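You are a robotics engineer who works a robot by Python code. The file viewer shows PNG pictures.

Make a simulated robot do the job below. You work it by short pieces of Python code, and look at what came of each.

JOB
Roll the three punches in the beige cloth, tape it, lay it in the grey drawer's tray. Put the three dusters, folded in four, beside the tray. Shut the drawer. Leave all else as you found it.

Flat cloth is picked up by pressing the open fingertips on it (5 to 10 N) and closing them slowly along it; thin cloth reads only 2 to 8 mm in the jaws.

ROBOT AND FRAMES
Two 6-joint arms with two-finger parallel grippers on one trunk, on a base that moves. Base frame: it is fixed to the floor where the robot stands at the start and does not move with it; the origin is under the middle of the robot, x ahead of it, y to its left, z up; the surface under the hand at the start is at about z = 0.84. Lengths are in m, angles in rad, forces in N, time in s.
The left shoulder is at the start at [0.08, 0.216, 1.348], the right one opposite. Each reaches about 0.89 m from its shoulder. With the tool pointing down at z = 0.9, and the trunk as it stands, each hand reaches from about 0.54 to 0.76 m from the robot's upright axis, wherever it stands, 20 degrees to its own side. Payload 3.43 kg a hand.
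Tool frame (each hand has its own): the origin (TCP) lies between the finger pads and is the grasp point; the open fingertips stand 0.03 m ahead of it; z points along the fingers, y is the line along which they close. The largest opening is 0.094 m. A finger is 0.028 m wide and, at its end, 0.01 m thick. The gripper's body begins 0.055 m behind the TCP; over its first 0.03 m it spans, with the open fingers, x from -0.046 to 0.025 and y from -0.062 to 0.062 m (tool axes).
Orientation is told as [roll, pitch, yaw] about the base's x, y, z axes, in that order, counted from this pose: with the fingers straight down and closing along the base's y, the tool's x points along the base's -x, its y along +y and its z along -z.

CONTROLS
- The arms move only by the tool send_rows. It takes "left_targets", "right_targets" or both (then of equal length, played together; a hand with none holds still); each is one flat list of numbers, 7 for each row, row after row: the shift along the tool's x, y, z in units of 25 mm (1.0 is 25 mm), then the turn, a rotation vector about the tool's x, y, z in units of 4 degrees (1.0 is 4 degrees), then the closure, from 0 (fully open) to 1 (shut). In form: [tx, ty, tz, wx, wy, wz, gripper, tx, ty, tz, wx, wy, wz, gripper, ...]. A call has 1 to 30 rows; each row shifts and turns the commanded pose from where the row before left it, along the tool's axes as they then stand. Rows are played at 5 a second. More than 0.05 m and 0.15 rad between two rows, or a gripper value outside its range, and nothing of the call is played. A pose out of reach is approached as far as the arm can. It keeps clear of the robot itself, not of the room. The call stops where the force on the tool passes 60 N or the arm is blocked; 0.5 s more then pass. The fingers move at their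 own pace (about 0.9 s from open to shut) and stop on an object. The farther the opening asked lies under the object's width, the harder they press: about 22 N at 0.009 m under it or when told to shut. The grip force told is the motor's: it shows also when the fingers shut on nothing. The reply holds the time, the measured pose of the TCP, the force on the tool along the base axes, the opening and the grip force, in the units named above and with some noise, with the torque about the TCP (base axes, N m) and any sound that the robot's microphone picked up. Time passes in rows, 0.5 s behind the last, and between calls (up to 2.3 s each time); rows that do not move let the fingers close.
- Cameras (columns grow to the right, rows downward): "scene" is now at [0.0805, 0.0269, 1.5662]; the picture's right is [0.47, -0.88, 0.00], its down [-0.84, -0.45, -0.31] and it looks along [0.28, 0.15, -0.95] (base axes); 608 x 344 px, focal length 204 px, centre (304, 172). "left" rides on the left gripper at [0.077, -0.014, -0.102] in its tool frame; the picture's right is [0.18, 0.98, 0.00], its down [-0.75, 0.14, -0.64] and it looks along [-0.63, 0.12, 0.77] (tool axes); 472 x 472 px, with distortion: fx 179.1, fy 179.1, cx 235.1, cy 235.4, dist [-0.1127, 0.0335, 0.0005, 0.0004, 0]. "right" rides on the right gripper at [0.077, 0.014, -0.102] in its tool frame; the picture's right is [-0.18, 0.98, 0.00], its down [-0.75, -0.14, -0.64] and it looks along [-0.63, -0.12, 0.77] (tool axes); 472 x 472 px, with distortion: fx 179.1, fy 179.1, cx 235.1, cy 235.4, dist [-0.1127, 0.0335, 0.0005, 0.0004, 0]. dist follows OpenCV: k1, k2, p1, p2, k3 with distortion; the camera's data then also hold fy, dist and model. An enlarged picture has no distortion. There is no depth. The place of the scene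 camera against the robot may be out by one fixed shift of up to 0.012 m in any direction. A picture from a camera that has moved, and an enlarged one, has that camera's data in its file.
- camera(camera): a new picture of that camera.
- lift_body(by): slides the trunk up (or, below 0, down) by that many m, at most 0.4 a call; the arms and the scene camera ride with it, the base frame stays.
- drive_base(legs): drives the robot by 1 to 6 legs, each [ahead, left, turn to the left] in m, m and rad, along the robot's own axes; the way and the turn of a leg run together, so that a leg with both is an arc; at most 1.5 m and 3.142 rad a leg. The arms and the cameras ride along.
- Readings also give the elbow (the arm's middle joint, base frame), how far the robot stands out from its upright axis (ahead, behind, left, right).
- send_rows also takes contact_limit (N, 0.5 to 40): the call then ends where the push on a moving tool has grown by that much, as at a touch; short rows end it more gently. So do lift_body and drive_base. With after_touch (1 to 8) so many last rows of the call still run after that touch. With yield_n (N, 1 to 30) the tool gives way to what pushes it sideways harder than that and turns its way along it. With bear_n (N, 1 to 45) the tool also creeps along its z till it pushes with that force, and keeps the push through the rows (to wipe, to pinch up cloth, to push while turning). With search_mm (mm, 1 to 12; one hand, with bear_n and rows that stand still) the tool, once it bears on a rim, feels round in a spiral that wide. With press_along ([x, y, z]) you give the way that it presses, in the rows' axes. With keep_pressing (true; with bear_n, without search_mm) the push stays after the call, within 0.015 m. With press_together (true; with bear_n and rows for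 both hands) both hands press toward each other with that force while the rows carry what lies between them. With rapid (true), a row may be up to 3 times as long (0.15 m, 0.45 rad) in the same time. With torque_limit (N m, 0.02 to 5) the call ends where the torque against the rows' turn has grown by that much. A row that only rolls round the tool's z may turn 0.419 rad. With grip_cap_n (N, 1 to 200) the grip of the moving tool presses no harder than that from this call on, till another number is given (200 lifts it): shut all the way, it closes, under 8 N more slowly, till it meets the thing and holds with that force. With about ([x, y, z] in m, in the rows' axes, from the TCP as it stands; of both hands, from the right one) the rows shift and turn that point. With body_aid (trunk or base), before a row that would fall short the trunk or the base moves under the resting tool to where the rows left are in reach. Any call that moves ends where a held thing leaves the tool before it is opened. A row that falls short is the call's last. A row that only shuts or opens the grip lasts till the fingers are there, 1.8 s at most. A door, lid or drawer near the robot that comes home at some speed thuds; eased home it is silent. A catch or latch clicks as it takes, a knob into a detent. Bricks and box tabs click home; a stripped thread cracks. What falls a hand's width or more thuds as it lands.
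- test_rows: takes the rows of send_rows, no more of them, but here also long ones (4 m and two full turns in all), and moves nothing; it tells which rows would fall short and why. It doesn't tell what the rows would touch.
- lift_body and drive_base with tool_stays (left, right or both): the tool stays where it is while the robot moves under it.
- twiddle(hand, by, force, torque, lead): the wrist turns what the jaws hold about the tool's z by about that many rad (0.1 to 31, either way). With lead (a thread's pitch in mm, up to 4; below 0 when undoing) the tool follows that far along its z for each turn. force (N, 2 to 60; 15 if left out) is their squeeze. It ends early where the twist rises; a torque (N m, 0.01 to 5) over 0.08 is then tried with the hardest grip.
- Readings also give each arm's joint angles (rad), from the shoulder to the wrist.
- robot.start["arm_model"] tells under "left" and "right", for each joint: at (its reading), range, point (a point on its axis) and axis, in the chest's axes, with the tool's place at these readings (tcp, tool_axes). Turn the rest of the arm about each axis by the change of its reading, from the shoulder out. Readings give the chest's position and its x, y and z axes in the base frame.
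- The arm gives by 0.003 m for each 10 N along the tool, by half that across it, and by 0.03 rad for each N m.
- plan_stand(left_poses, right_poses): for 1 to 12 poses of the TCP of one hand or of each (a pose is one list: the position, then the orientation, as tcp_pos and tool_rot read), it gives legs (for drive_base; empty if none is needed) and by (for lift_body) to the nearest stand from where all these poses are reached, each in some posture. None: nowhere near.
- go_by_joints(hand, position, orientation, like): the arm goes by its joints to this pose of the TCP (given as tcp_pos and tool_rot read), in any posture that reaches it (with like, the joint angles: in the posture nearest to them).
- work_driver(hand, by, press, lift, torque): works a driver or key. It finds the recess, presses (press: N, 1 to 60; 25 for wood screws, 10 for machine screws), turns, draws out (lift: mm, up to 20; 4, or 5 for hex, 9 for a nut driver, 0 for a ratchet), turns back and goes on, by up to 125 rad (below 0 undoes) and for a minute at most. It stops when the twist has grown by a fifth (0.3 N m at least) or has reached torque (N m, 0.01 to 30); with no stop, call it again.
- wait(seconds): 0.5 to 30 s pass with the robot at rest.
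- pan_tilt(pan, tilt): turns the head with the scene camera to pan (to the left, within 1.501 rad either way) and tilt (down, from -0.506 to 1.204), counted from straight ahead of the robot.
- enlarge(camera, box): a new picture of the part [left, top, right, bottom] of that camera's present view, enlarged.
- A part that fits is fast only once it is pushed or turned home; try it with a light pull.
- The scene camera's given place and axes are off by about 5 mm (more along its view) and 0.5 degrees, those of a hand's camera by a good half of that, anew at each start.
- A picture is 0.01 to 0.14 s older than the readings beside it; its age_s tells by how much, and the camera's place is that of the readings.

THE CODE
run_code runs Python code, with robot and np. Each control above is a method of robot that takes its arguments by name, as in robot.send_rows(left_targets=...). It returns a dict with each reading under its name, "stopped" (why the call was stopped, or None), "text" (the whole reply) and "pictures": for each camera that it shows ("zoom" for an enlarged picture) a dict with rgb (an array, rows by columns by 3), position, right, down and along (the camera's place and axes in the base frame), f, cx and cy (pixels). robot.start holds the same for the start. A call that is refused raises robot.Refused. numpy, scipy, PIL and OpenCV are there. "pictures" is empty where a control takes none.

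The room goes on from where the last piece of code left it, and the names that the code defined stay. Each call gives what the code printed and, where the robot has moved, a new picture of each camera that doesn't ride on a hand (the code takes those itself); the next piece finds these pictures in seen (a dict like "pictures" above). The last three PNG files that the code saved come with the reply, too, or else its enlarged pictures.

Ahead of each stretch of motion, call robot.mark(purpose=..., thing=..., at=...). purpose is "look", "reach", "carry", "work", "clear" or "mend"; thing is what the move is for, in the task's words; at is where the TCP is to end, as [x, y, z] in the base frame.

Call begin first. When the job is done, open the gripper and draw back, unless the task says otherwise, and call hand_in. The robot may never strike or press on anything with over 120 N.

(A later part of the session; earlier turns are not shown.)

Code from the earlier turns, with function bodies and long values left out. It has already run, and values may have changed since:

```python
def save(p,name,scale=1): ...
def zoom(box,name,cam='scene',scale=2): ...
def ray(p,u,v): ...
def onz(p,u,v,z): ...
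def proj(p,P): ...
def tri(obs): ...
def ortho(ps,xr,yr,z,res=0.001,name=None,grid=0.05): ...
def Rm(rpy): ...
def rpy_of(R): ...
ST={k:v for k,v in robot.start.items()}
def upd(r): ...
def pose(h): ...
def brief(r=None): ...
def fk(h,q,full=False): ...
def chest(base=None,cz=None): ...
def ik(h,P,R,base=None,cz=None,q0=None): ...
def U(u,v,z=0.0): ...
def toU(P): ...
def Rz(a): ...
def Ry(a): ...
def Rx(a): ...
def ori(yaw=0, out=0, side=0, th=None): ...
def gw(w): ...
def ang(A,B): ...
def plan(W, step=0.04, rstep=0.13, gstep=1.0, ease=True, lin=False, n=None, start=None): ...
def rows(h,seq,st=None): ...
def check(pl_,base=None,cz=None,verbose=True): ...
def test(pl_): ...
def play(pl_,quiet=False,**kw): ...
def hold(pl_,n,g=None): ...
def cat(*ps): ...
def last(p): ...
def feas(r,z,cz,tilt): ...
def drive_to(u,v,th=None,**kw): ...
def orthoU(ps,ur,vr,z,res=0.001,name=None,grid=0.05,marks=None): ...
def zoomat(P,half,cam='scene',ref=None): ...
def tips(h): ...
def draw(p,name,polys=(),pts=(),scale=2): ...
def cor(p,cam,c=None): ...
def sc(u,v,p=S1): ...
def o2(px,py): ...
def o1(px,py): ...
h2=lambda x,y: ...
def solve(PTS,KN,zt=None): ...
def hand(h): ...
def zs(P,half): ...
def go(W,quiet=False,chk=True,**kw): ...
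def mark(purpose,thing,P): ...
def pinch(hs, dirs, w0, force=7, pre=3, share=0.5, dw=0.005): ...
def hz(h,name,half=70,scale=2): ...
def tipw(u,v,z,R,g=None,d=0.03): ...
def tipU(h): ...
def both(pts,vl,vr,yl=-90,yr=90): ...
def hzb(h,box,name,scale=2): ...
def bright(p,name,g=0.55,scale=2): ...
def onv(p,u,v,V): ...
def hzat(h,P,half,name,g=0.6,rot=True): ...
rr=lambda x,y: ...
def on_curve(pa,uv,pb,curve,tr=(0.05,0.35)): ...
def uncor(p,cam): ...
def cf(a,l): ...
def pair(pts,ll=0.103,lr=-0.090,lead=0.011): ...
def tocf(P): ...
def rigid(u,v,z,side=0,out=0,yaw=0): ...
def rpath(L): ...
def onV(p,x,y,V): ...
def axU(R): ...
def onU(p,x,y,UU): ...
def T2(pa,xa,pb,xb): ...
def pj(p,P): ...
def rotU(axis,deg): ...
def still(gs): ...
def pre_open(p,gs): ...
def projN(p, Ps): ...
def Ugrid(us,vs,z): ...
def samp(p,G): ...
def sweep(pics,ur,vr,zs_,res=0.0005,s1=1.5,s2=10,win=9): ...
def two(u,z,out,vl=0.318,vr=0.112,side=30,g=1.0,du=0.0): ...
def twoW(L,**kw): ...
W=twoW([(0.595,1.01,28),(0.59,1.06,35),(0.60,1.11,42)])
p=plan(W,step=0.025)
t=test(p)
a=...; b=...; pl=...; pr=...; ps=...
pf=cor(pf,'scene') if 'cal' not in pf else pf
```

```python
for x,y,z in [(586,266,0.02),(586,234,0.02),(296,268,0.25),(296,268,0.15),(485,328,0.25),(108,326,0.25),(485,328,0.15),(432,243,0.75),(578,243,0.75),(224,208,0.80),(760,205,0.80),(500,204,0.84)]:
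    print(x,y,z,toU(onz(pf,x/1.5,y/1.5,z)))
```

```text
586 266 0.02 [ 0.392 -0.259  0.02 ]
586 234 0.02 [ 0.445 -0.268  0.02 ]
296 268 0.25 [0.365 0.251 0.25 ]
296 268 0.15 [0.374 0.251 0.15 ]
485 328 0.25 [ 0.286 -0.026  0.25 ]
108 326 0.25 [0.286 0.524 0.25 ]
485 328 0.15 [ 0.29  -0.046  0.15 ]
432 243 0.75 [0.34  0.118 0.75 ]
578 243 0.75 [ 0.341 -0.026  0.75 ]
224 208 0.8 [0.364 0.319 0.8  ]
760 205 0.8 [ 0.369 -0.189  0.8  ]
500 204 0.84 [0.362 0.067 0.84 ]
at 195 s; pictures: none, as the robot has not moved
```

```python
mark('mend','beige cloth',U(0.74,-0.03,0.89))
r=drive_to(0.122,0.0)
tl,tr=tipU('left'),tipU('right'); print(tl,tr)
VL,VR=tl[1],tr[1]
W=twoW([(0.545,1.06,40),(0.535,1.025,34),(0.60,0.975,25),(0.70,0.925,14),(0.745,0.905,10),(0.735,0.88,8),(0.712,0.858,6)],vl=VL,vr=VR)
p=plan(W,step=0.028)
c=check(p); t=test(p)
```

```text
[0.601 0.064 1.11 ] [ 0.6   -0.143  1.11 ]
left 16 rows; worst 0.0 qmin [-0.31 -0.34  0.    1.18  0.18 -1.51 -1.51] qmax [-0.07  0.43  0.    2.52  0.52 -1.35 -1.03] elbow zmin 1.057
right 16 rows; worst 0.0 qmin [ 0.06 -0.36  0.    1.18  0.42 -1.6  -1.65] qmax [ 0.12  0.43  0.    2.54  0.53 -1.45 -1.24] elbow zmin 1.057
every row is in reach
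at 198 s; pictures: scene
```

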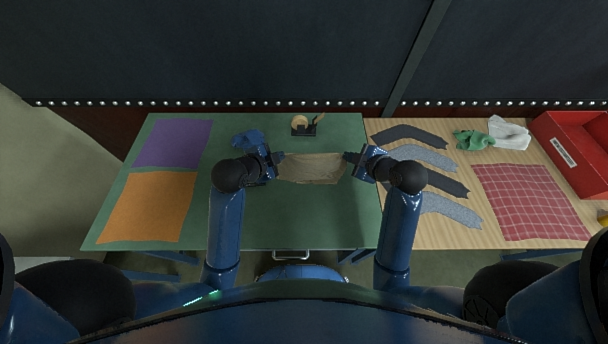

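```python
W=twoW([(0.55,1.06,40),(0.535,1.022,34),(0.59,0.983,26),(0.66,0.94,18),(0.722,0.904,14),(0.703,0.877,14),(0.675,0.857,14)],vl=VL,vr=VR)
p=plan(W,step=0.026)
c=check(p); t=test(p)
if 'every row' in t['text']:
    play(p)
    a=hzat('left',U(0.68,0.08,0.86),110,'l.png')
    b=hzat('right',U(0.68,-0.16,0.86),110,'r.png')
    ps=zs(U(0.66,0.0,0.85),62); save(ps,'s.png',1.5)
```

```text
left 17 rows; worst 0.0 qmin [-0.3  -0.34  0.    1.42  0.18 -1.5  -1.46] qmax [-0.08  0.3   0.    2.51  0.49 -1.34 -1.03] elbow zmin 1.057
right 17 rows; worst 0.0 qmin [ 0.06 -0.36  0.    1.42  0.42 -1.6  -1.62] qmax [ 0.12  0.3   0.    2.53  0.54 -1.43 -1.24] elbow zmin 1.057
every row is in reach
t=201.9 stop=None base=[0.1219, 0.0151, 0.135] chestz=1.4208
 left: p=[0.6511, 0.1687, 0.8821] rot=[0.244, -0.524, -1.433] F=[0.1, 1.2, -0.3] w=0.0024 g=21.8 q=[-0.086, 0.169, 0.0, 1.47, 0.494, -1.342, -1.456]
 right: p=[0.6828, -0.0657, 0.8822] rot=[-0.244, -0.524, 1.705] F=[-1.1, 0.8, 0.7] w=0.002 g=22.1 q=[0.096, 0.171, 0.0, 1.468, 0.536, -1.433, -1.62]
  | left joints allow a turn about the tool's z of: [1.396, -4.363]
  | right joints allow a turn about the tool's z of: [4.538, -1.396]
at 202 s; pictures: scene, l.png, r.png, s.png
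```

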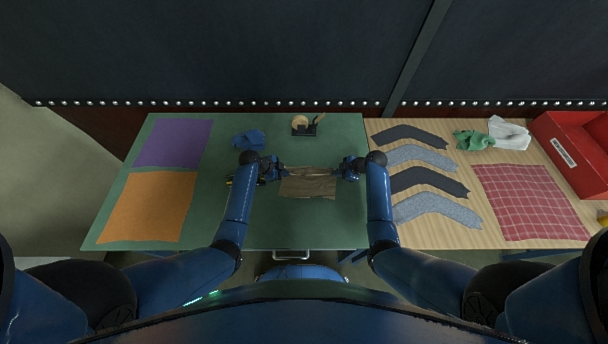

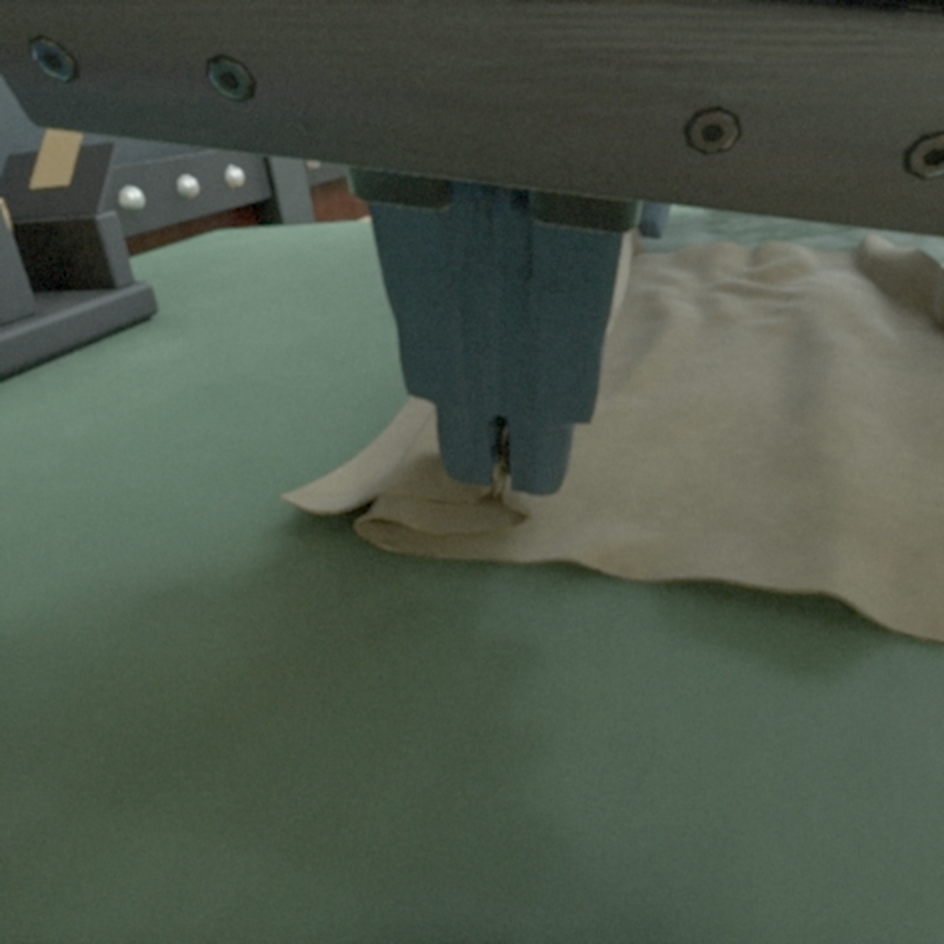

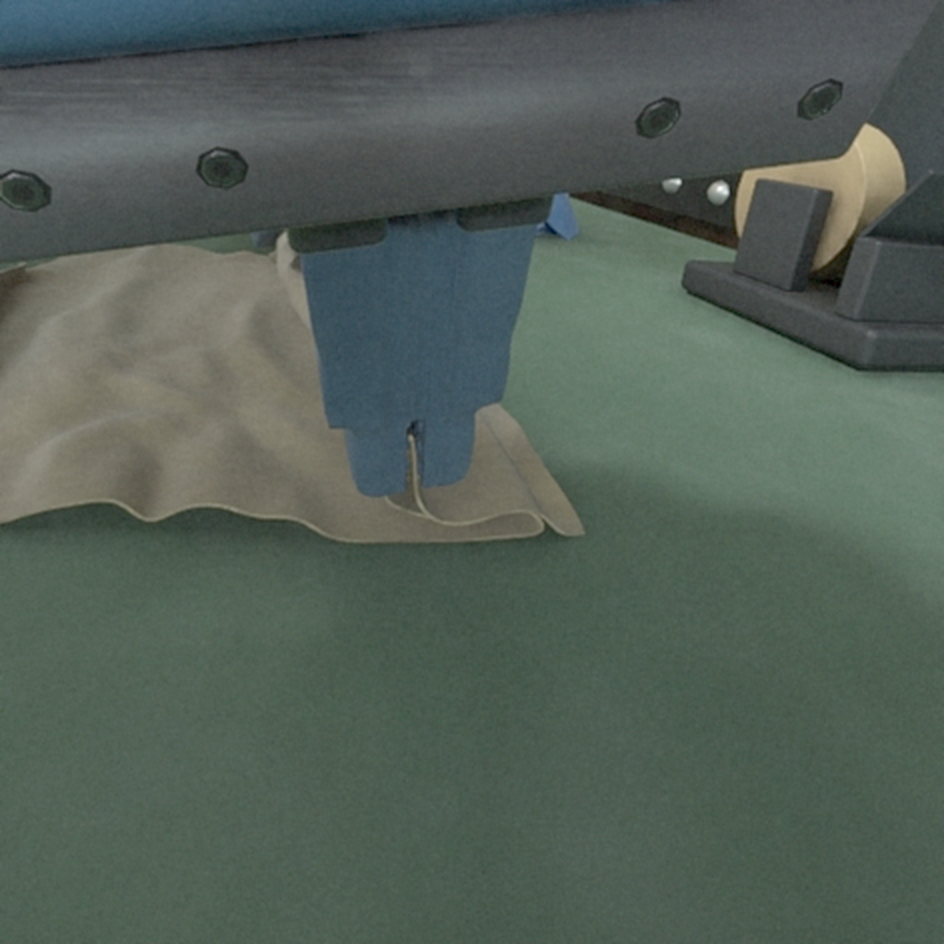

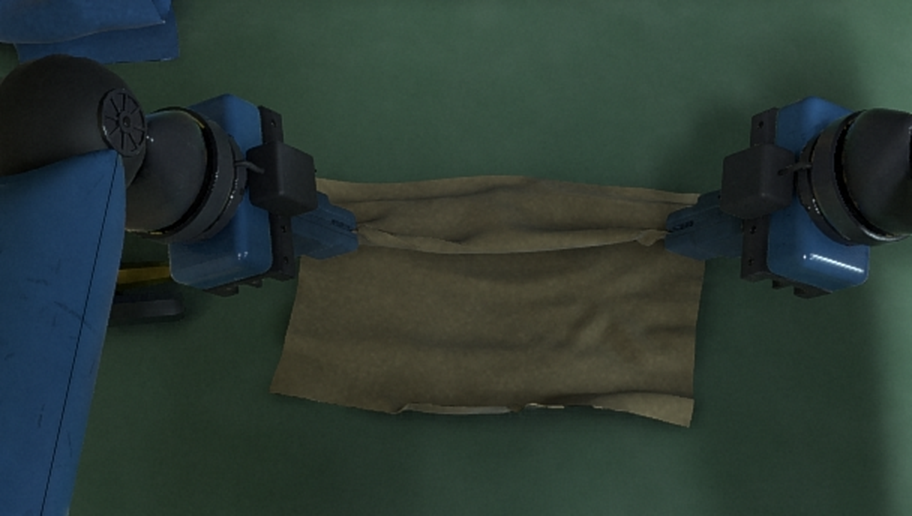

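```python
import dis,io
s=io.StringIO(); dis.dis(pinch,file=s)
L=[l for l in s.getvalue().splitlines() if any(k in l for k in ('LOAD_','STORE_','BINARY_OP','KW_NAMES','COMPARE'))]
print(' '.join(l.split('(')[-1].rstrip(')') if '(' in l else l.split()[-2] for l in L)[:2500])
for x,y,z in [(282,497,0.847),(357,527,0.844),(410,400,0.845)]: print('L',toU(onz(a,*rr(x,y),z)))
for x,y,z in [(584,533,0.842),(544,525,0.844),(500,405,0.842),(485,412,0.846)]: print('R',toU(onz(b,*rr(x,y),z)))
for x,y in [(317,180),(380,183),(490,176),(600,187),(700,193),(271,393),(400,413),(520,408),(600,408),(690,427)]: print(x,y,toU(onz(ps,x/1.5,y/1.5,0.842)))
```

```text
Traceback (most recent call last):
  File "code118", line 4, in <module>
    print(' '.join(l.split('(')[-1].rstrip(')') if '(' in l else l.split()[-2] for l in L)[:2500])
          ~~~~~~~~^^^^^^^^^^^^^^^^^^^^^^^^^^^^^^^^^^^^^^^^^^^^^^^^^^^^^^^^^^^^^^^^^^^^^^^^
  File "code118", line 4, in <genexpr>
    print(' '.join(l.split('(')[-1].rstrip(')') if '(' in l else l.split()[-2] for l in L)[:2500])
                                                                 ~~~~~~~~~^^^^
IndexError: list index out of range
at 202 s; pictures: none, as the robot has not moved
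```

```python
def show(f):
    def one(co):
        out=[]
        for i in dis.get_instructions(co):
            if i.opname.startswith(('LOAD_','STORE_','BINARY_OP','COMPARE','KW_NAMES')) and i.argrepr:
                if hasattr(i.argval,'co_code'): out.append('{'+one(i.argval)+'}')
                else: out.append(('=' if i.opname.startswith('STORE') else '')+i.argrepr.replace(' + NULL|self','').replace(' + NULL',''))
        return ' '.join(out)
    print(one(f.__code__))
show(pinch); show(play)
for x,y,z in [(282,497,0.847),(357,527,0.844),(410,400,0.845)]: print('L',toU(onz(a,*rr(x,y),z)))
for x,y,z in [(584,533,0.842),(544,525,0.844),(500,405,0.842),(485,412,0.846)]: print('R',toU(onz(b,*rr(x,y),z)))
for x,y in [(317,180),(380,183),(490,176),(600,187),(700,193),(271,393),(400,413),(520,408),(600,408),(690,427)]: print(x,y,toU(onz(ps,x/1.5,y/1.5,0.842)))
```

```text
list np arange w0, dw - 0.0115 dw 0.0 + =ws =p zip hs, dirs =h, d pose h =P, R P, R GR h pre * =s, w0 =prev ws =w s append P np array d w0, prev - * share * + R gw w w =prev s, P np array d w0 0.003 - * share * + R 1.0 2 * += =s s, p h play p, force ('bear_n',)
len next iter pl_ values =n None =r range 0 n 30 =i upd robot send_rows () pl_ items h s =h, s h '_targets' + rows h, s i, i 30 + =s =h kw =r pl_ items =h, s float s min i 30 + n 1 - 2 GR h r 'stopped' quiet brief r r =s =h
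L [0.723 0.082 0.847]
L [0.703 0.086 0.844]
L [0.718 0.028 0.845]
R [ 0.712 -0.164  0.842]
R [ 0.702 -0.162  0.844]
R [ 0.721 -0.099  0.842]
R [ 0.71  -0.112  0.846]
317 180 [0.723 0.08  0.842]
380 183 [0.721 0.041 0.842]
490 176 [ 0.726 -0.028  0.842]
600 187 [ 0.719 -0.097  0.842]
700 193 [ 0.715 -0.159  0.842]
271 393 [0.579 0.1   0.842]
400 413 [0.567 0.025 0.842]
520 408 [ 0.57  -0.044  0.842]
600 408 [ 0.57  -0.09   0.842]
690 427 [ 0.559 -0.141  0.842]
at 202 s; pictures: none, as the robot has not moved
```

```python
RL=ori(-90,8,0); RR=ori(90,8,0)
W={'left':[tipw(0.682,0.066,0.877,ori(-90,12,-24),gw(0.02)),tipw(0.715,0.058,0.874,ori(-90,9,-8),gw(0.022)),tipw(0.732,0.055,0.86,RL,gw(0.022))],
   'right':[tipw(0.682,-0.143,0.877,ori(90,12,24),gw(0.02)),tipw(0.712,-0.132,0.874,ori(90,9,8),gw(0.022)),tipw(0.728,-0.128,0.86,RR,gw(0.022))]}
p=plan(W,step=0.022)
p=pre_open(p,{'left':gw(0.016),'right':gw(0.016)})
c=check(p); t=test(p)
if 'every row' in t['text']:
    mark('mend','pleat in the beige cloth',W['left'][-1][0])
    play(p)
    a=hzat('left',U(0.71,0.06,0.845),70,'l.png')
    b=hzat('right',U(0.71,-0.135,0.845),70,'r.png')
    print(tipU('left'),tipU('right'))
```

```text
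left 7 rows; worst 0.0 qmin [-0.31  0.17  0.    1.12 -0.04 -1.51 -1.46] qmax [-0.08  0.49  0.    1.5   0.49 -1.34 -1.26] elbow zmin 1.07
right 7 rows; worst 0.0 qmin [-0.18  0.17  0.    1.23 -0.02 -1.55 -1.62] qmax [ 0.09  0.42  0.    1.51  0.54 -1.43 -1.39] elbow zmin 1.07
every row is in reach
t=204.3 stop=None base=[0.1219, 0.015, 0.135] chestz=1.4208
 left: p=[0.7137, 0.1518, 0.8899] rot=[0.141, -0.003, -1.437] F=[1.1, 0.6, -0.7] w=0.0204 g=0.2 q=[-0.311, 0.49, 0.0, 1.117, -0.038, -1.471, -1.258]
 right: p=[0.7335, -0.0293, 0.8898] rot=[-0.141, 0.002, 1.705] F=[-1.6, -1.7, 1.5] w=0.0208 g=0.0 q=[-0.18, 0.417, 0.0, 1.232, -0.028, -1.511, -1.391]
  | left joints allow a turn about the tool's z of: [1.745, -4.189]
  | right joints allow a turn about the tool's z of: [4.363, -1.571]
[0.732 0.054 0.86 ] [ 0.727 -0.128  0.86 ]
at 204 s; pictures: scene, l.png, r.png
```

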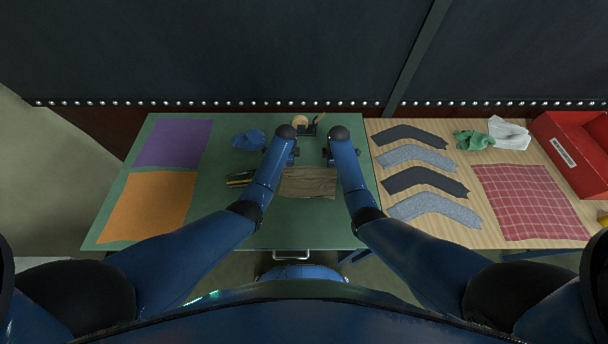

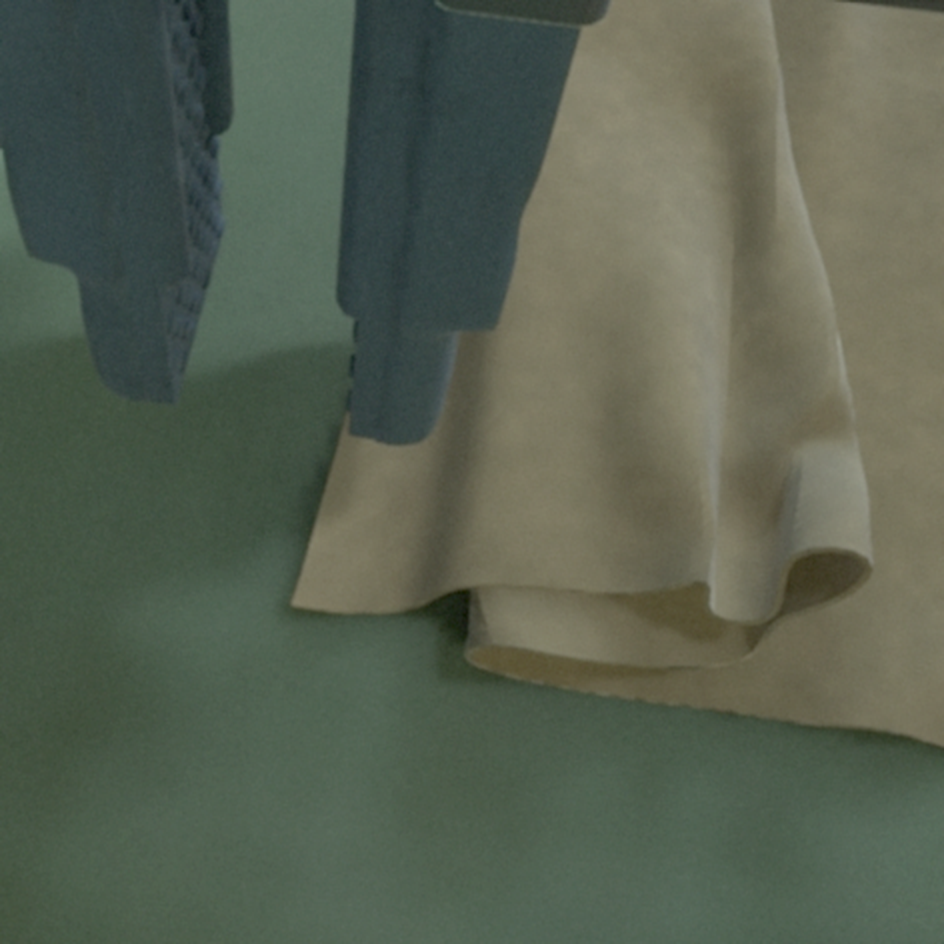

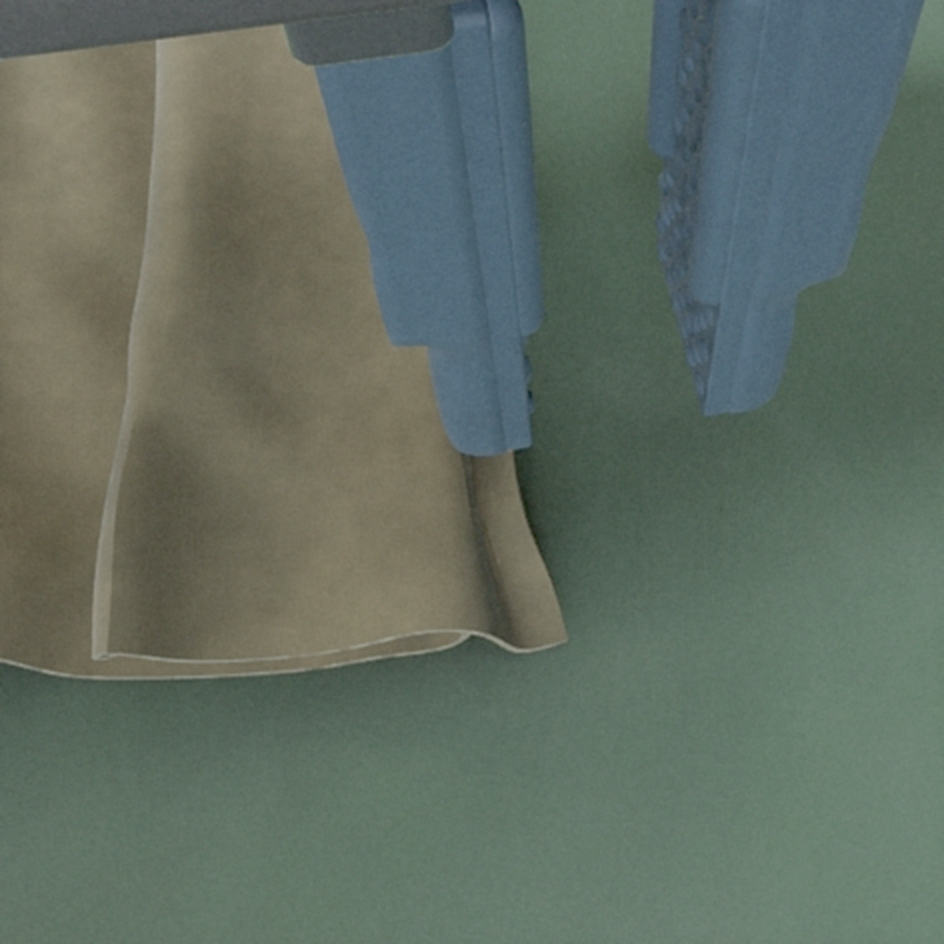

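```python
eL=[toU(onz(a,*rr(x,y),0.843)) for x,y in [(293,603),(345,420),(470,650),(445,440)]]
eR=[toU(onz(b,*rr(x,y),0.842)) for x,y in [(567,640),(515,460),(468,460),(465,640)]]
print(np.array(eL),np.array(eR))
uL=eL[1][0]; uR=eR[1][0]
W={'left':[tipw(uL+0.0095,0.055,0.8445,RL,gw(0.021))],'right':[tipw(uR+0.011,-0.128,0.8445,RR,gw(0.021))]}
p=plan(W,step=0.012)
W2={'left':[tipw(uL+0.0095+0.082,0.055,0.8445,ori(-90,12,0),gw(0.021))],'right':[tipw(uR+0.011+0.085,-0.128,0.8445,ori(90,12,0),gw(0.021))]}
p2=plan(W2,step=0.014,start=last(p))
check(cat(p,p2)); t=test(cat(p,p2)); print(len(p2['left']))
```

```text
[[0.727 0.084 0.843]
 [0.724 0.058 0.843]
 [0.705 0.086 0.843]
 [0.71  0.06  0.843]] [[ 0.719 -0.161  0.842]
 [ 0.716 -0.135  0.842]
 [ 0.709 -0.135  0.842]
 [ 0.706 -0.159  0.842]]
left 10 rows; worst 0.0 qmin [-0.31  0.49  0.    0.4  -0.06 -1.46 -1.27] qmax [-0.27  0.85  0.    1.1  -0.04 -1.05 -1.26] elbow zmin 1.119
right 10 rows; worst 0.0 qmin [-0.18  0.42  0.    0.69 -0.04 -1.5  -1.4 ] qmax [-0.16  0.7   0.    1.22 -0.02 -1.18 -1.39] elbow zmin 1.104
every row is in reach
7
at 204 s; pictures: scene
```

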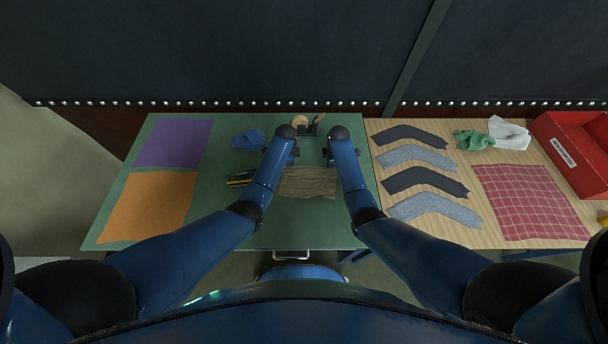

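```python
W={'left':[tipw(uL+0.0095,0.055,0.8418,RL,gw(0.021))],'right':[tipw(uR+0.011,-0.128,0.8418,RR,gw(0.021))]}
p=plan(W,step=0.012)
W2={'left':[tipw(uL+0.0095+0.08,0.055,0.843,ori(-90,12,0),gw(0.021))],'right':[tipw(uR+0.011+0.083,-0.128,0.843,ori(90,12,0),gw(0.021))]}
p2=plan(W2,step=0.016,start=last(p))
play(cat(p,p2))
a=hzat('left',U(0.76,0.06,0.845),110,'l.png')
b=hzat('right',U(0.76,-0.135,0.845),110,'r.png')
```

```text
t=206.7 stop=None base=[0.1219, 0.0151, 0.135] chestz=1.4207
 left: p=[0.7925, 0.1628, 0.8751] rot=[0.204, 0.0, -1.436] F=[0.7, 1.8, 5.3] w=0.0204 g=0.0 q=[-0.276, 0.852, 0.0, 0.401, -0.063, -1.058, -1.269]
 right: p=[0.8135, -0.0183, 0.8748] rot=[-0.206, -0.005, 1.705] F=[-4.0, -2.4, 4.7] w=0.0208 g=0.0 q=[-0.155, 0.702, 0.0, 0.689, -0.028, -1.189, -1.407]
  | left joints allow a turn about the tool's z of: [1.745, -4.189]
  | right joints allow a turn about the tool's z of: [4.363, -1.571]
at 207 s; pictures: scene, l.png, r.png
```

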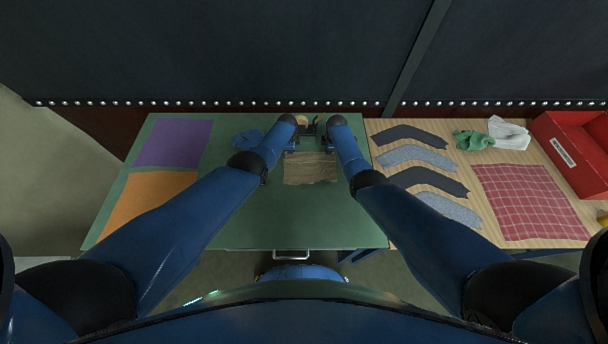

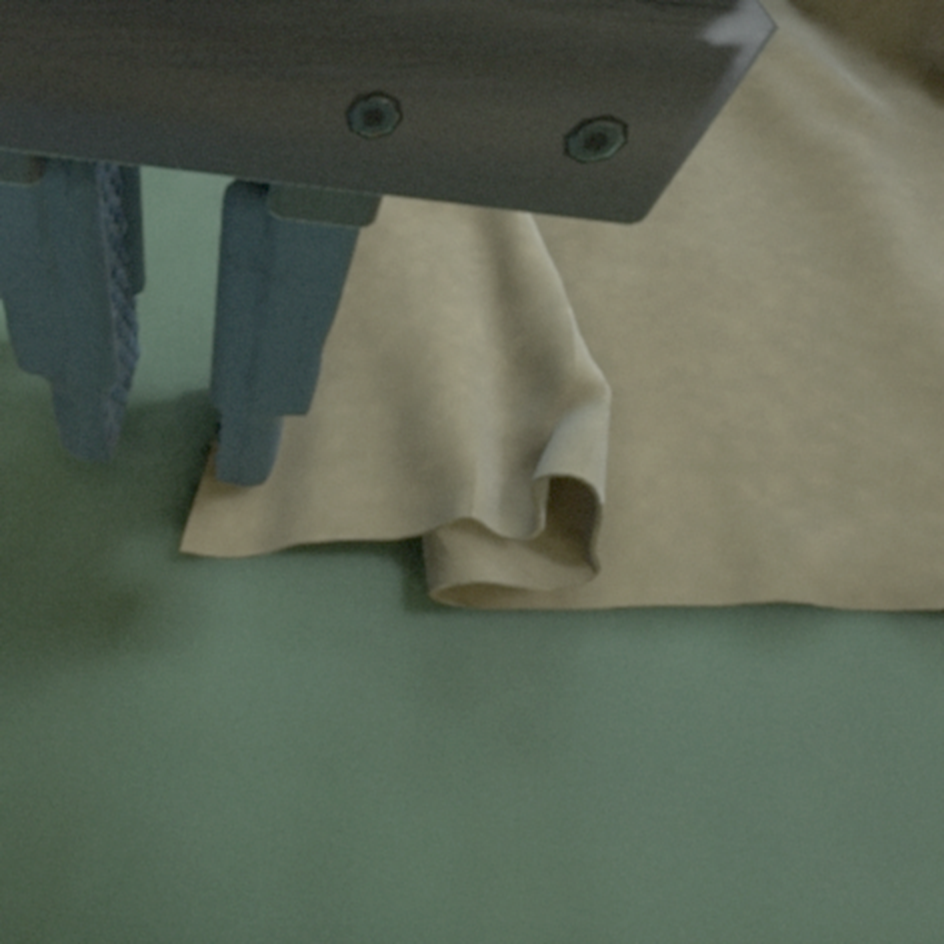

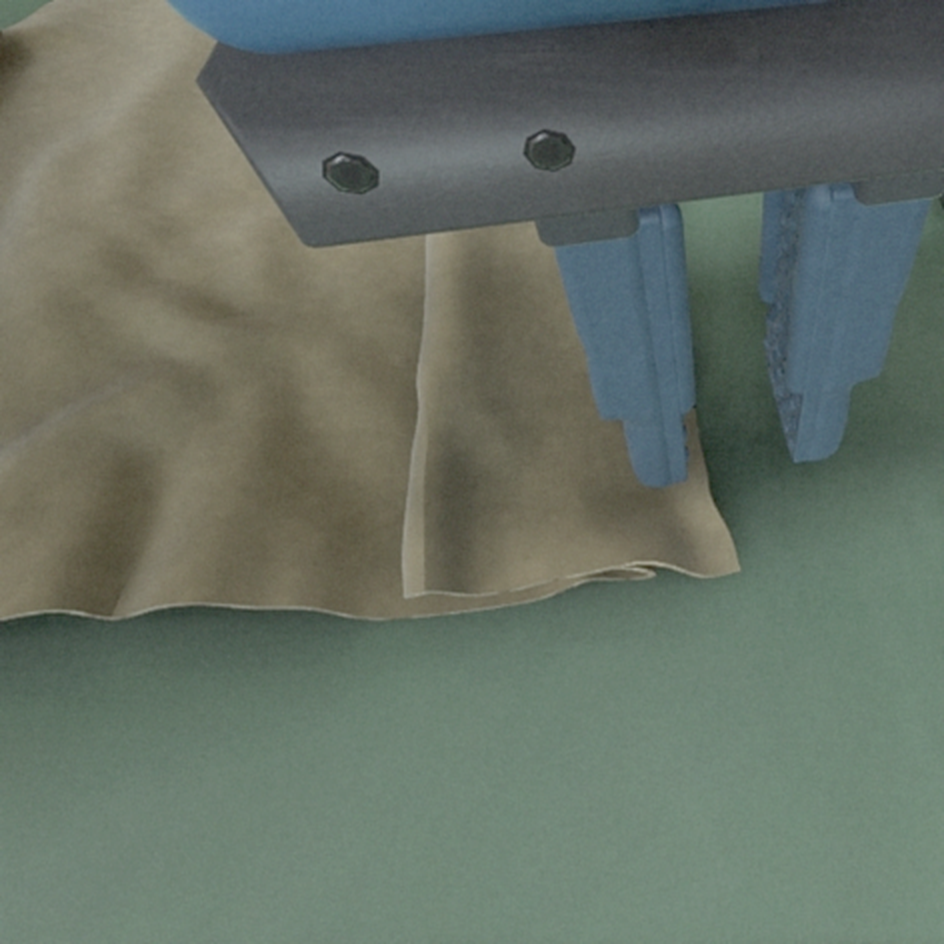

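```python
ps=zs(U(0.72,-0.04,0.845),38); save(ps,'s.png',1.5)
pl=hand('left'); pr=hand('right')
o=orthoU([ps],(0.60,0.85),(-0.2,0.13),0.843,0.0004,'o.png',0.05)
```

```text
at 207 s; pictures: s.png, o.png
```

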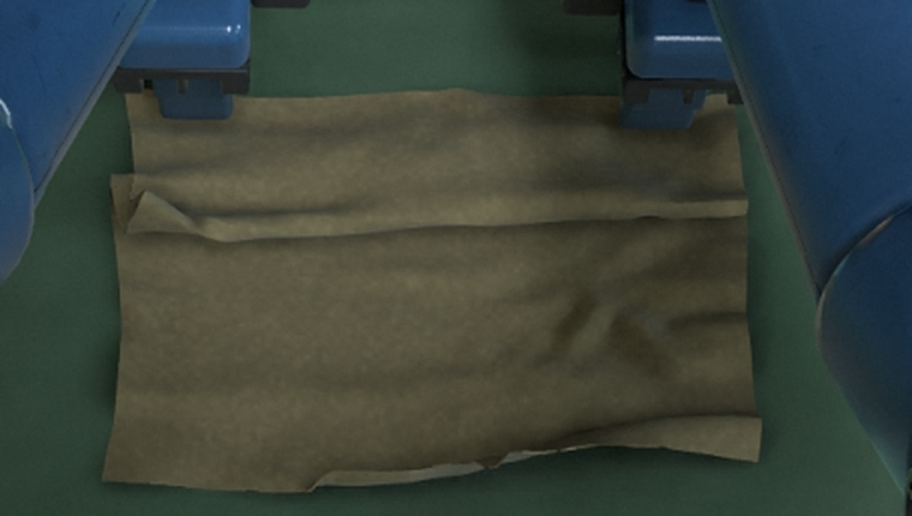

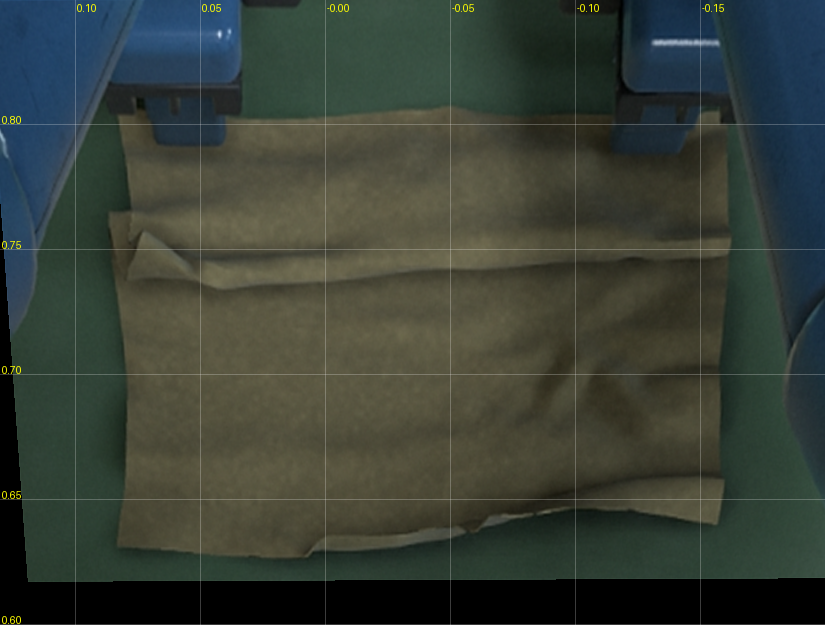

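```python
RLw=ori(-90,0,-22)
W={'left':[tipw(0.805,0.055,0.872,ori(-90,12,0),gw(0.021)),tipw(0.70,0.0,0.88,ori(-90,4,-16),gw(0.012)),tipw(0.665,-0.04,0.862,RLw,gw(0.012)),tipw(0.665,-0.042,0.8448,RLw,gw(0.012))],
   'right':[tipw(0.81,-0.125,0.866,ori(90,13,0),gw(0.021)),tipw(0.812,-0.085,0.87,ori(90,16,0),gw(0.021)),tipw(0.812,-0.047,0.862,ori(90,18,0),gw(0.021)),tipw(0.812,-0.045,0.8442,ori(90,18,0),gw(0.021))]}
p=plan(W,step=0.03)
W2={'left':[tipw(0.575,-0.042,0.8448,RLw,gw(0.012))],'right':[W['right'][-1]]}
p2=plan(W2,step=0.016,start=last(p))
pp=cat(p,p2)
check(pp); t=test(pp)
```

```text
left 15 rows; worst 0.0 qmin [-0.42  0.14  0.    0.68 -0.06 -1.53 -1.3 ] qmax [-0.27  0.74  0.    1.53  0.36 -1.22 -1.14] elbow zmin 1.068
right 15 rows; worst 0.0 qmin [-0.31  0.63  0.    0.69 -0.11 -1.28 -1.4 ] qmax [-0.16  0.69  0.    0.88 -0.03 -1.08 -1.22] elbow zmin 1.151
every row is in reach
at 207 s; pictures: scene
```

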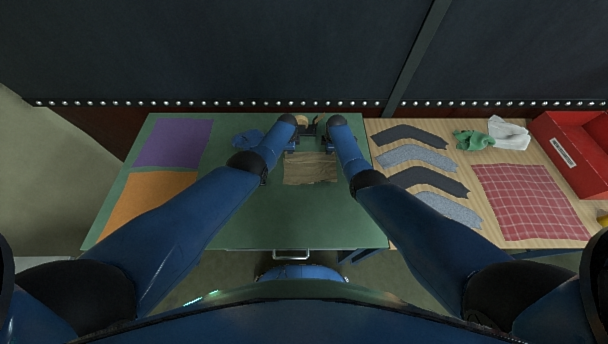

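```python
RLw=ori(-90,7,-22)
W['left']=[tipw(0.805,0.055,0.872,ori(-90,12,0),gw(0.021)),tipw(0.69,0.01,0.88,ori(-90,8,-16),gw(0.012)),tipw(0.658,-0.04,0.862,RLw,gw(0.012)),tipw(0.658,-0.042,0.8458,RLw,gw(0.012))]
p=plan(W,step=0.03)
W2={'left':[tipw(0.57,-0.042,0.8458,RLw,gw(0.012))],'right':[W['right'][-1]]}
p2=plan(W2,step=0.016,start=last(p))
pp=cat(p,p2)
check(pp); t=test(pp)
if 'every row' in t['text']:
    play(pp)
    a=hzat('left',U(0.62,0.04,0.845),120,'l.png')
    b=hzat('right',U(0.76,-0.10,0.845),120,'r.png')
```

```text
left 16 rows; worst 0.0 qmin [-0.46  0.06  0.    0.67 -0.06 -1.5  -1.3 ] qmax [-0.27  0.74  0.    1.63  0.31 -1.22 -1.09] elbow zmin 1.061
right 16 rows; worst 0.0 qmin [-0.31  0.63  0.    0.69 -0.11 -1.28 -1.4 ] qmax [-0.16  0.69  0.    0.88 -0.03 -1.08 -1.22] elbow zmin 1.151
every row is in reach
t=210.3 stop=None base=[0.1219, 0.0151, 0.135] chestz=1.4208
 left: p=[0.5663, 0.045, 0.8753] rot=[0.134, -0.384, -1.438] F=[3.4, 1.1, 12.6] w=0.0112 g=0.1 q=[-0.464, 0.065, 0.0, 1.627, 0.281, -1.4, -1.089]
 right: p=[0.8029, 0.0638, 0.8757] rot=[-0.319, 0.003, 1.703] F=[-2.8, -3.1, 11.2] w=0.02 g=0.0 q=[-0.311, 0.702, 0.0, 0.67, -0.113, -1.072, -1.22]
  | left joints allow a turn about the tool's z of: [1.92, -4.014]
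  | right joints allow a turn about the tool's z of: [4.189, -1.745]
at 210 s; pictures: scene, l.png, r.png
```

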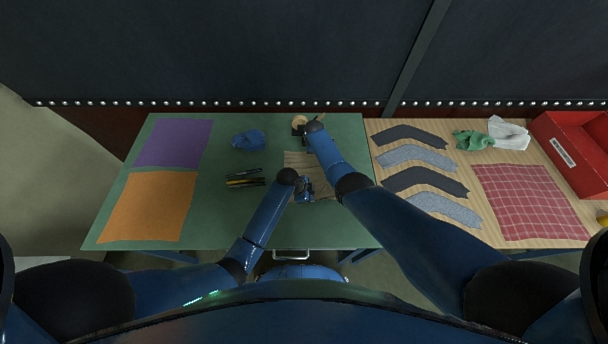

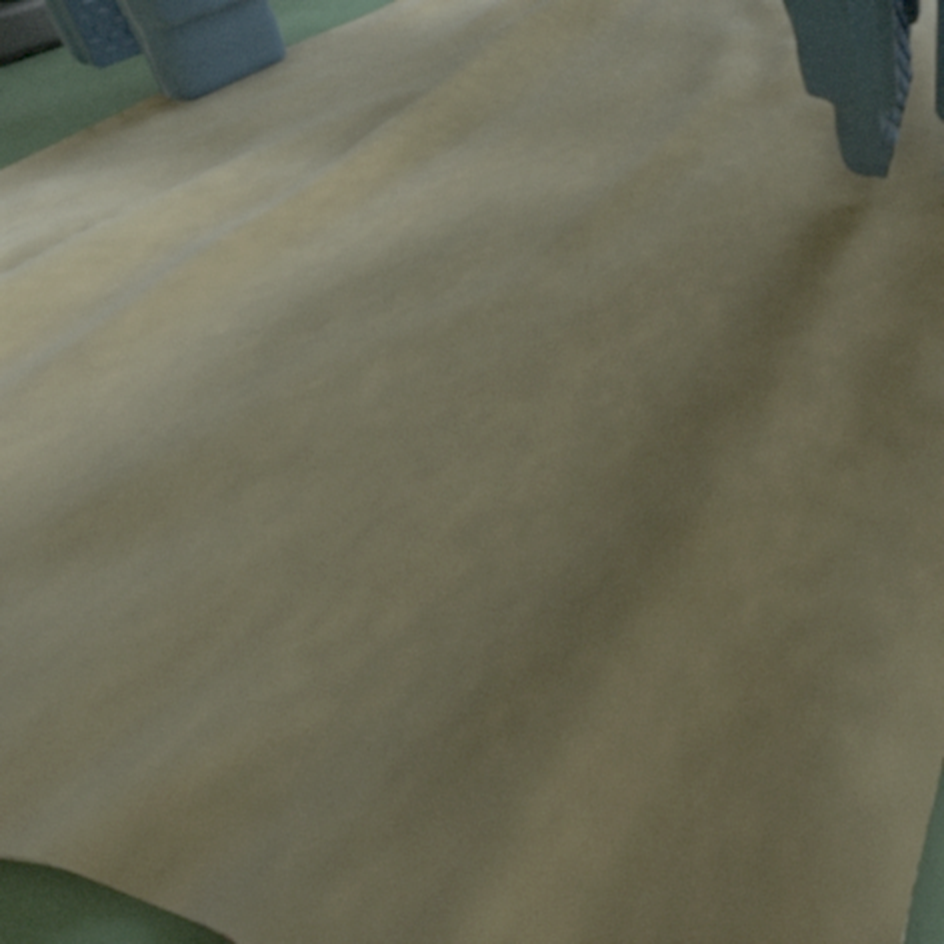

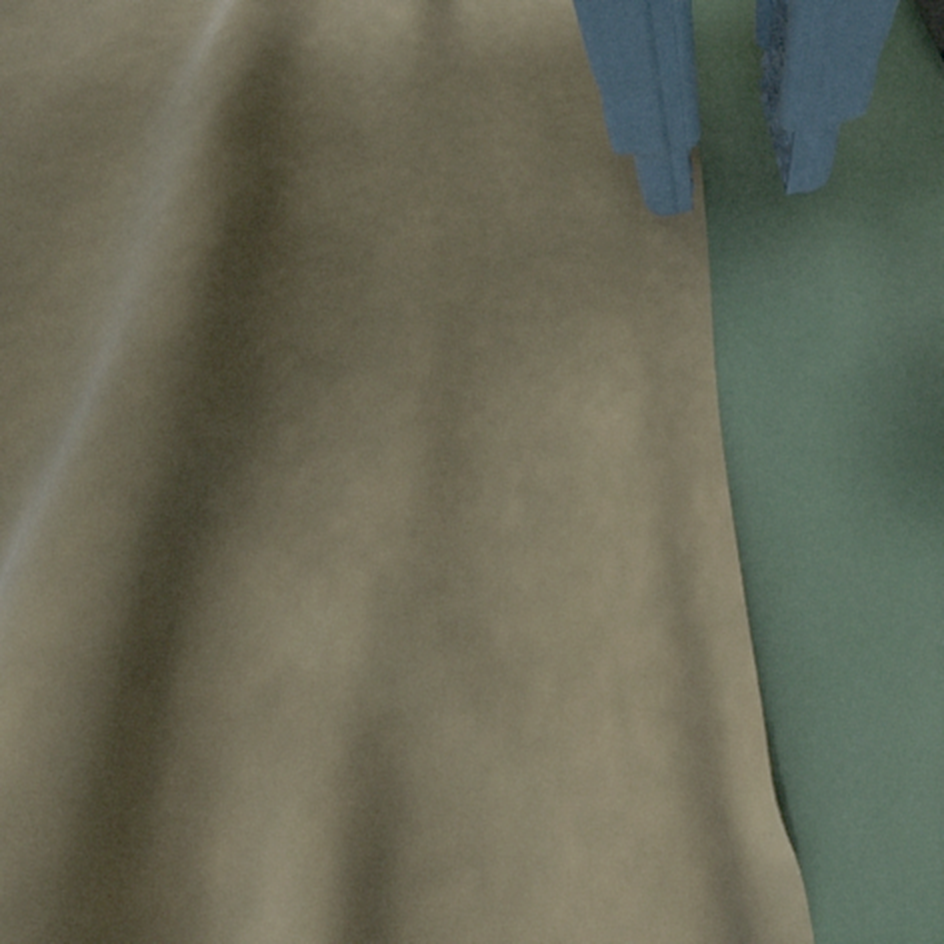

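```python
ps=zs(U(0.68,0.23,0.85),30); save(ps,'s.png',1.5)
o=orthoU([ps],(0.60,0.78),(0.12,0.35),0.8475,0.00025,'o.png',0.02)
ps2=zs(U(0.68,-0.03,0.845),52)
o=orthoU([ps2],(0.52,0.84),(-0.2,0.13),0.842,0.0004,'o2.png',0.05)
```

```text
at 210 s; pictures: s.png, o.png, o2.png
```

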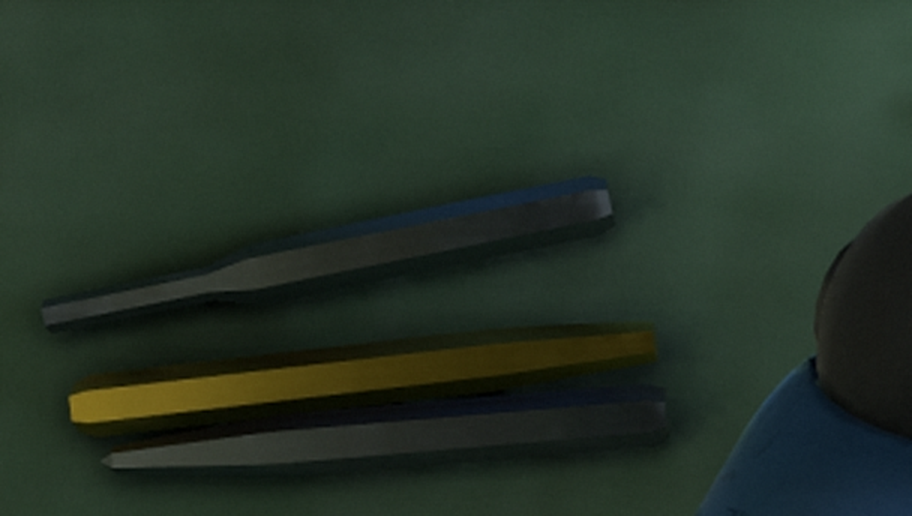

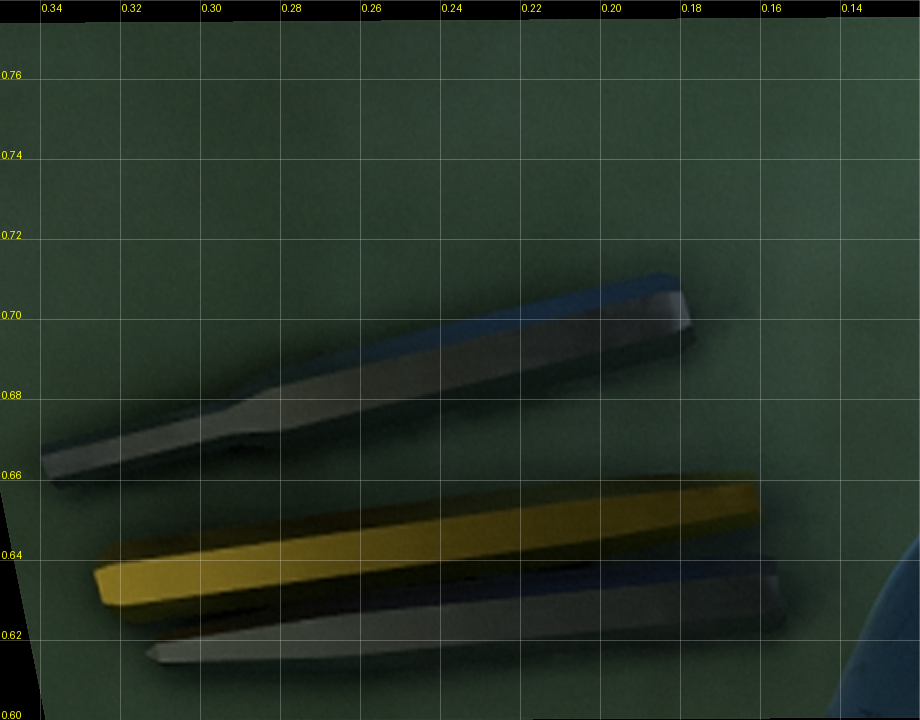

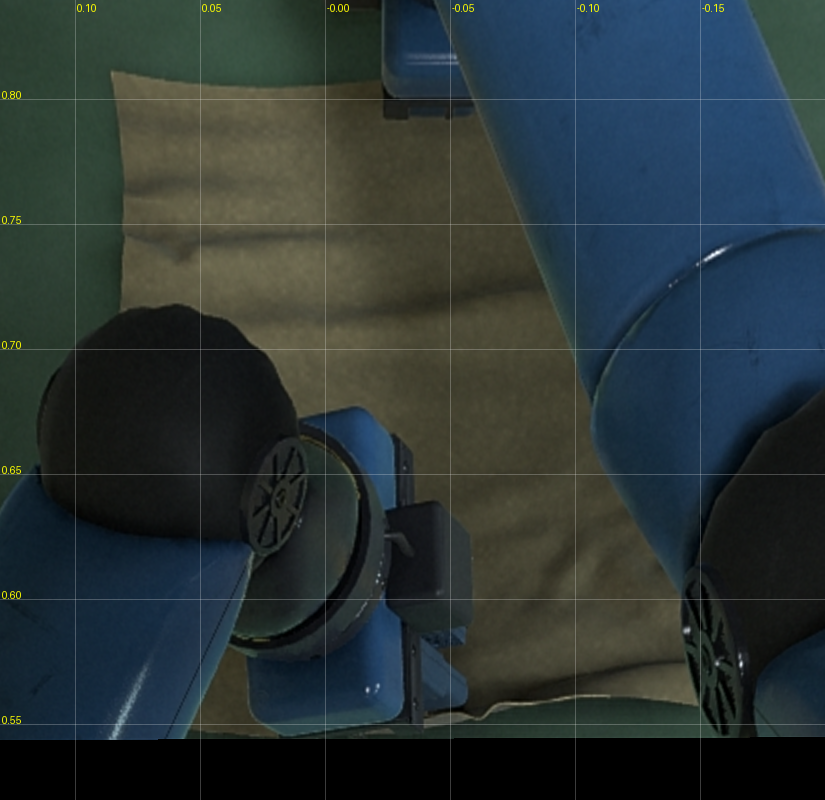

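```python
W={'left':[tipw(0.57,-0.04,0.875,RLw,gw(0.02)),tipw(0.60,0.10,0.905,ori(-87,4,-10),gw(0.05)),tipw(0.635,0.235,0.875,ori(-84,0,0),gw(0.051))],
   'right':[tipw(0.81,-0.05,0.875,ori(90,18,0),gw(0.021)),tipw(0.70,-0.15,0.905,ori(90,10,5),gw(0.027)),tipw(0.57,-0.205,0.89,ori(90,0,6),gw(0.027))]}
p=plan(W)
check(p); t=test(p)
if 'every row' in t['text']:
    mark('reach','punches',U(0.635,0.235,0.8735))
    play(p)
    a=hzat('left',U(0.64,0.245,0.85),100,'l.png')
    ps2=zs(U(0.68,-0.04,0.845),52)
    o=orthoU([ps2],(0.52,0.84),(-0.2,0.13),0.842,0.0004,'o2.png',0.05)
    o=orthoU([a],(0.59,0.72),(0.17,0.35),0.853,0.0002,'o.png',0.02)
```

```text
left 9 rows; worst 0.0 qmin [-0.46  0.06  0.    1.58  0.   -1.84 -1.51] qmax [ 0.05  0.22  0.    1.81  0.28 -1.48 -1.07] elbow zmin 1.062
right 9 rows; worst 0.0 qmin [-0.31  0.05  0.    0.85 -0.1  -1.89 -1.57] qmax [ 0.03  0.65  0.    1.84  0.11 -1.2  -1.24] elbow zmin 1.061
every row is in reach
t=212.8 stop=None base=[0.1219, 0.0151, 0.135] chestz=1.4207
 left: p=[0.5978, 0.3198, 0.8992] rot=[-0.004, 0.004, -1.337] F=[1.2, 0.7, 0.2] w=0.05 g=0.0 q=[0.049, 0.222, 0.0, 1.555, -0.003, -1.782, -1.522]
 right: p=[0.593, -0.1314, 0.9147] rot=[0.0, -0.106, 1.714] F=[0.4, -0.6, -1.1] w=0.028 g=0.0 q=[0.04, 0.047, 0.0, 1.822, 0.112, -1.874, -1.587]
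  | left joints allow a turn about the tool's z of: [1.396, -4.538]
  | right joints allow a turn about the tool's z of: [4.538, -1.396]
at 213 s; pictures: scene, l.png, o2.png, o.png
```

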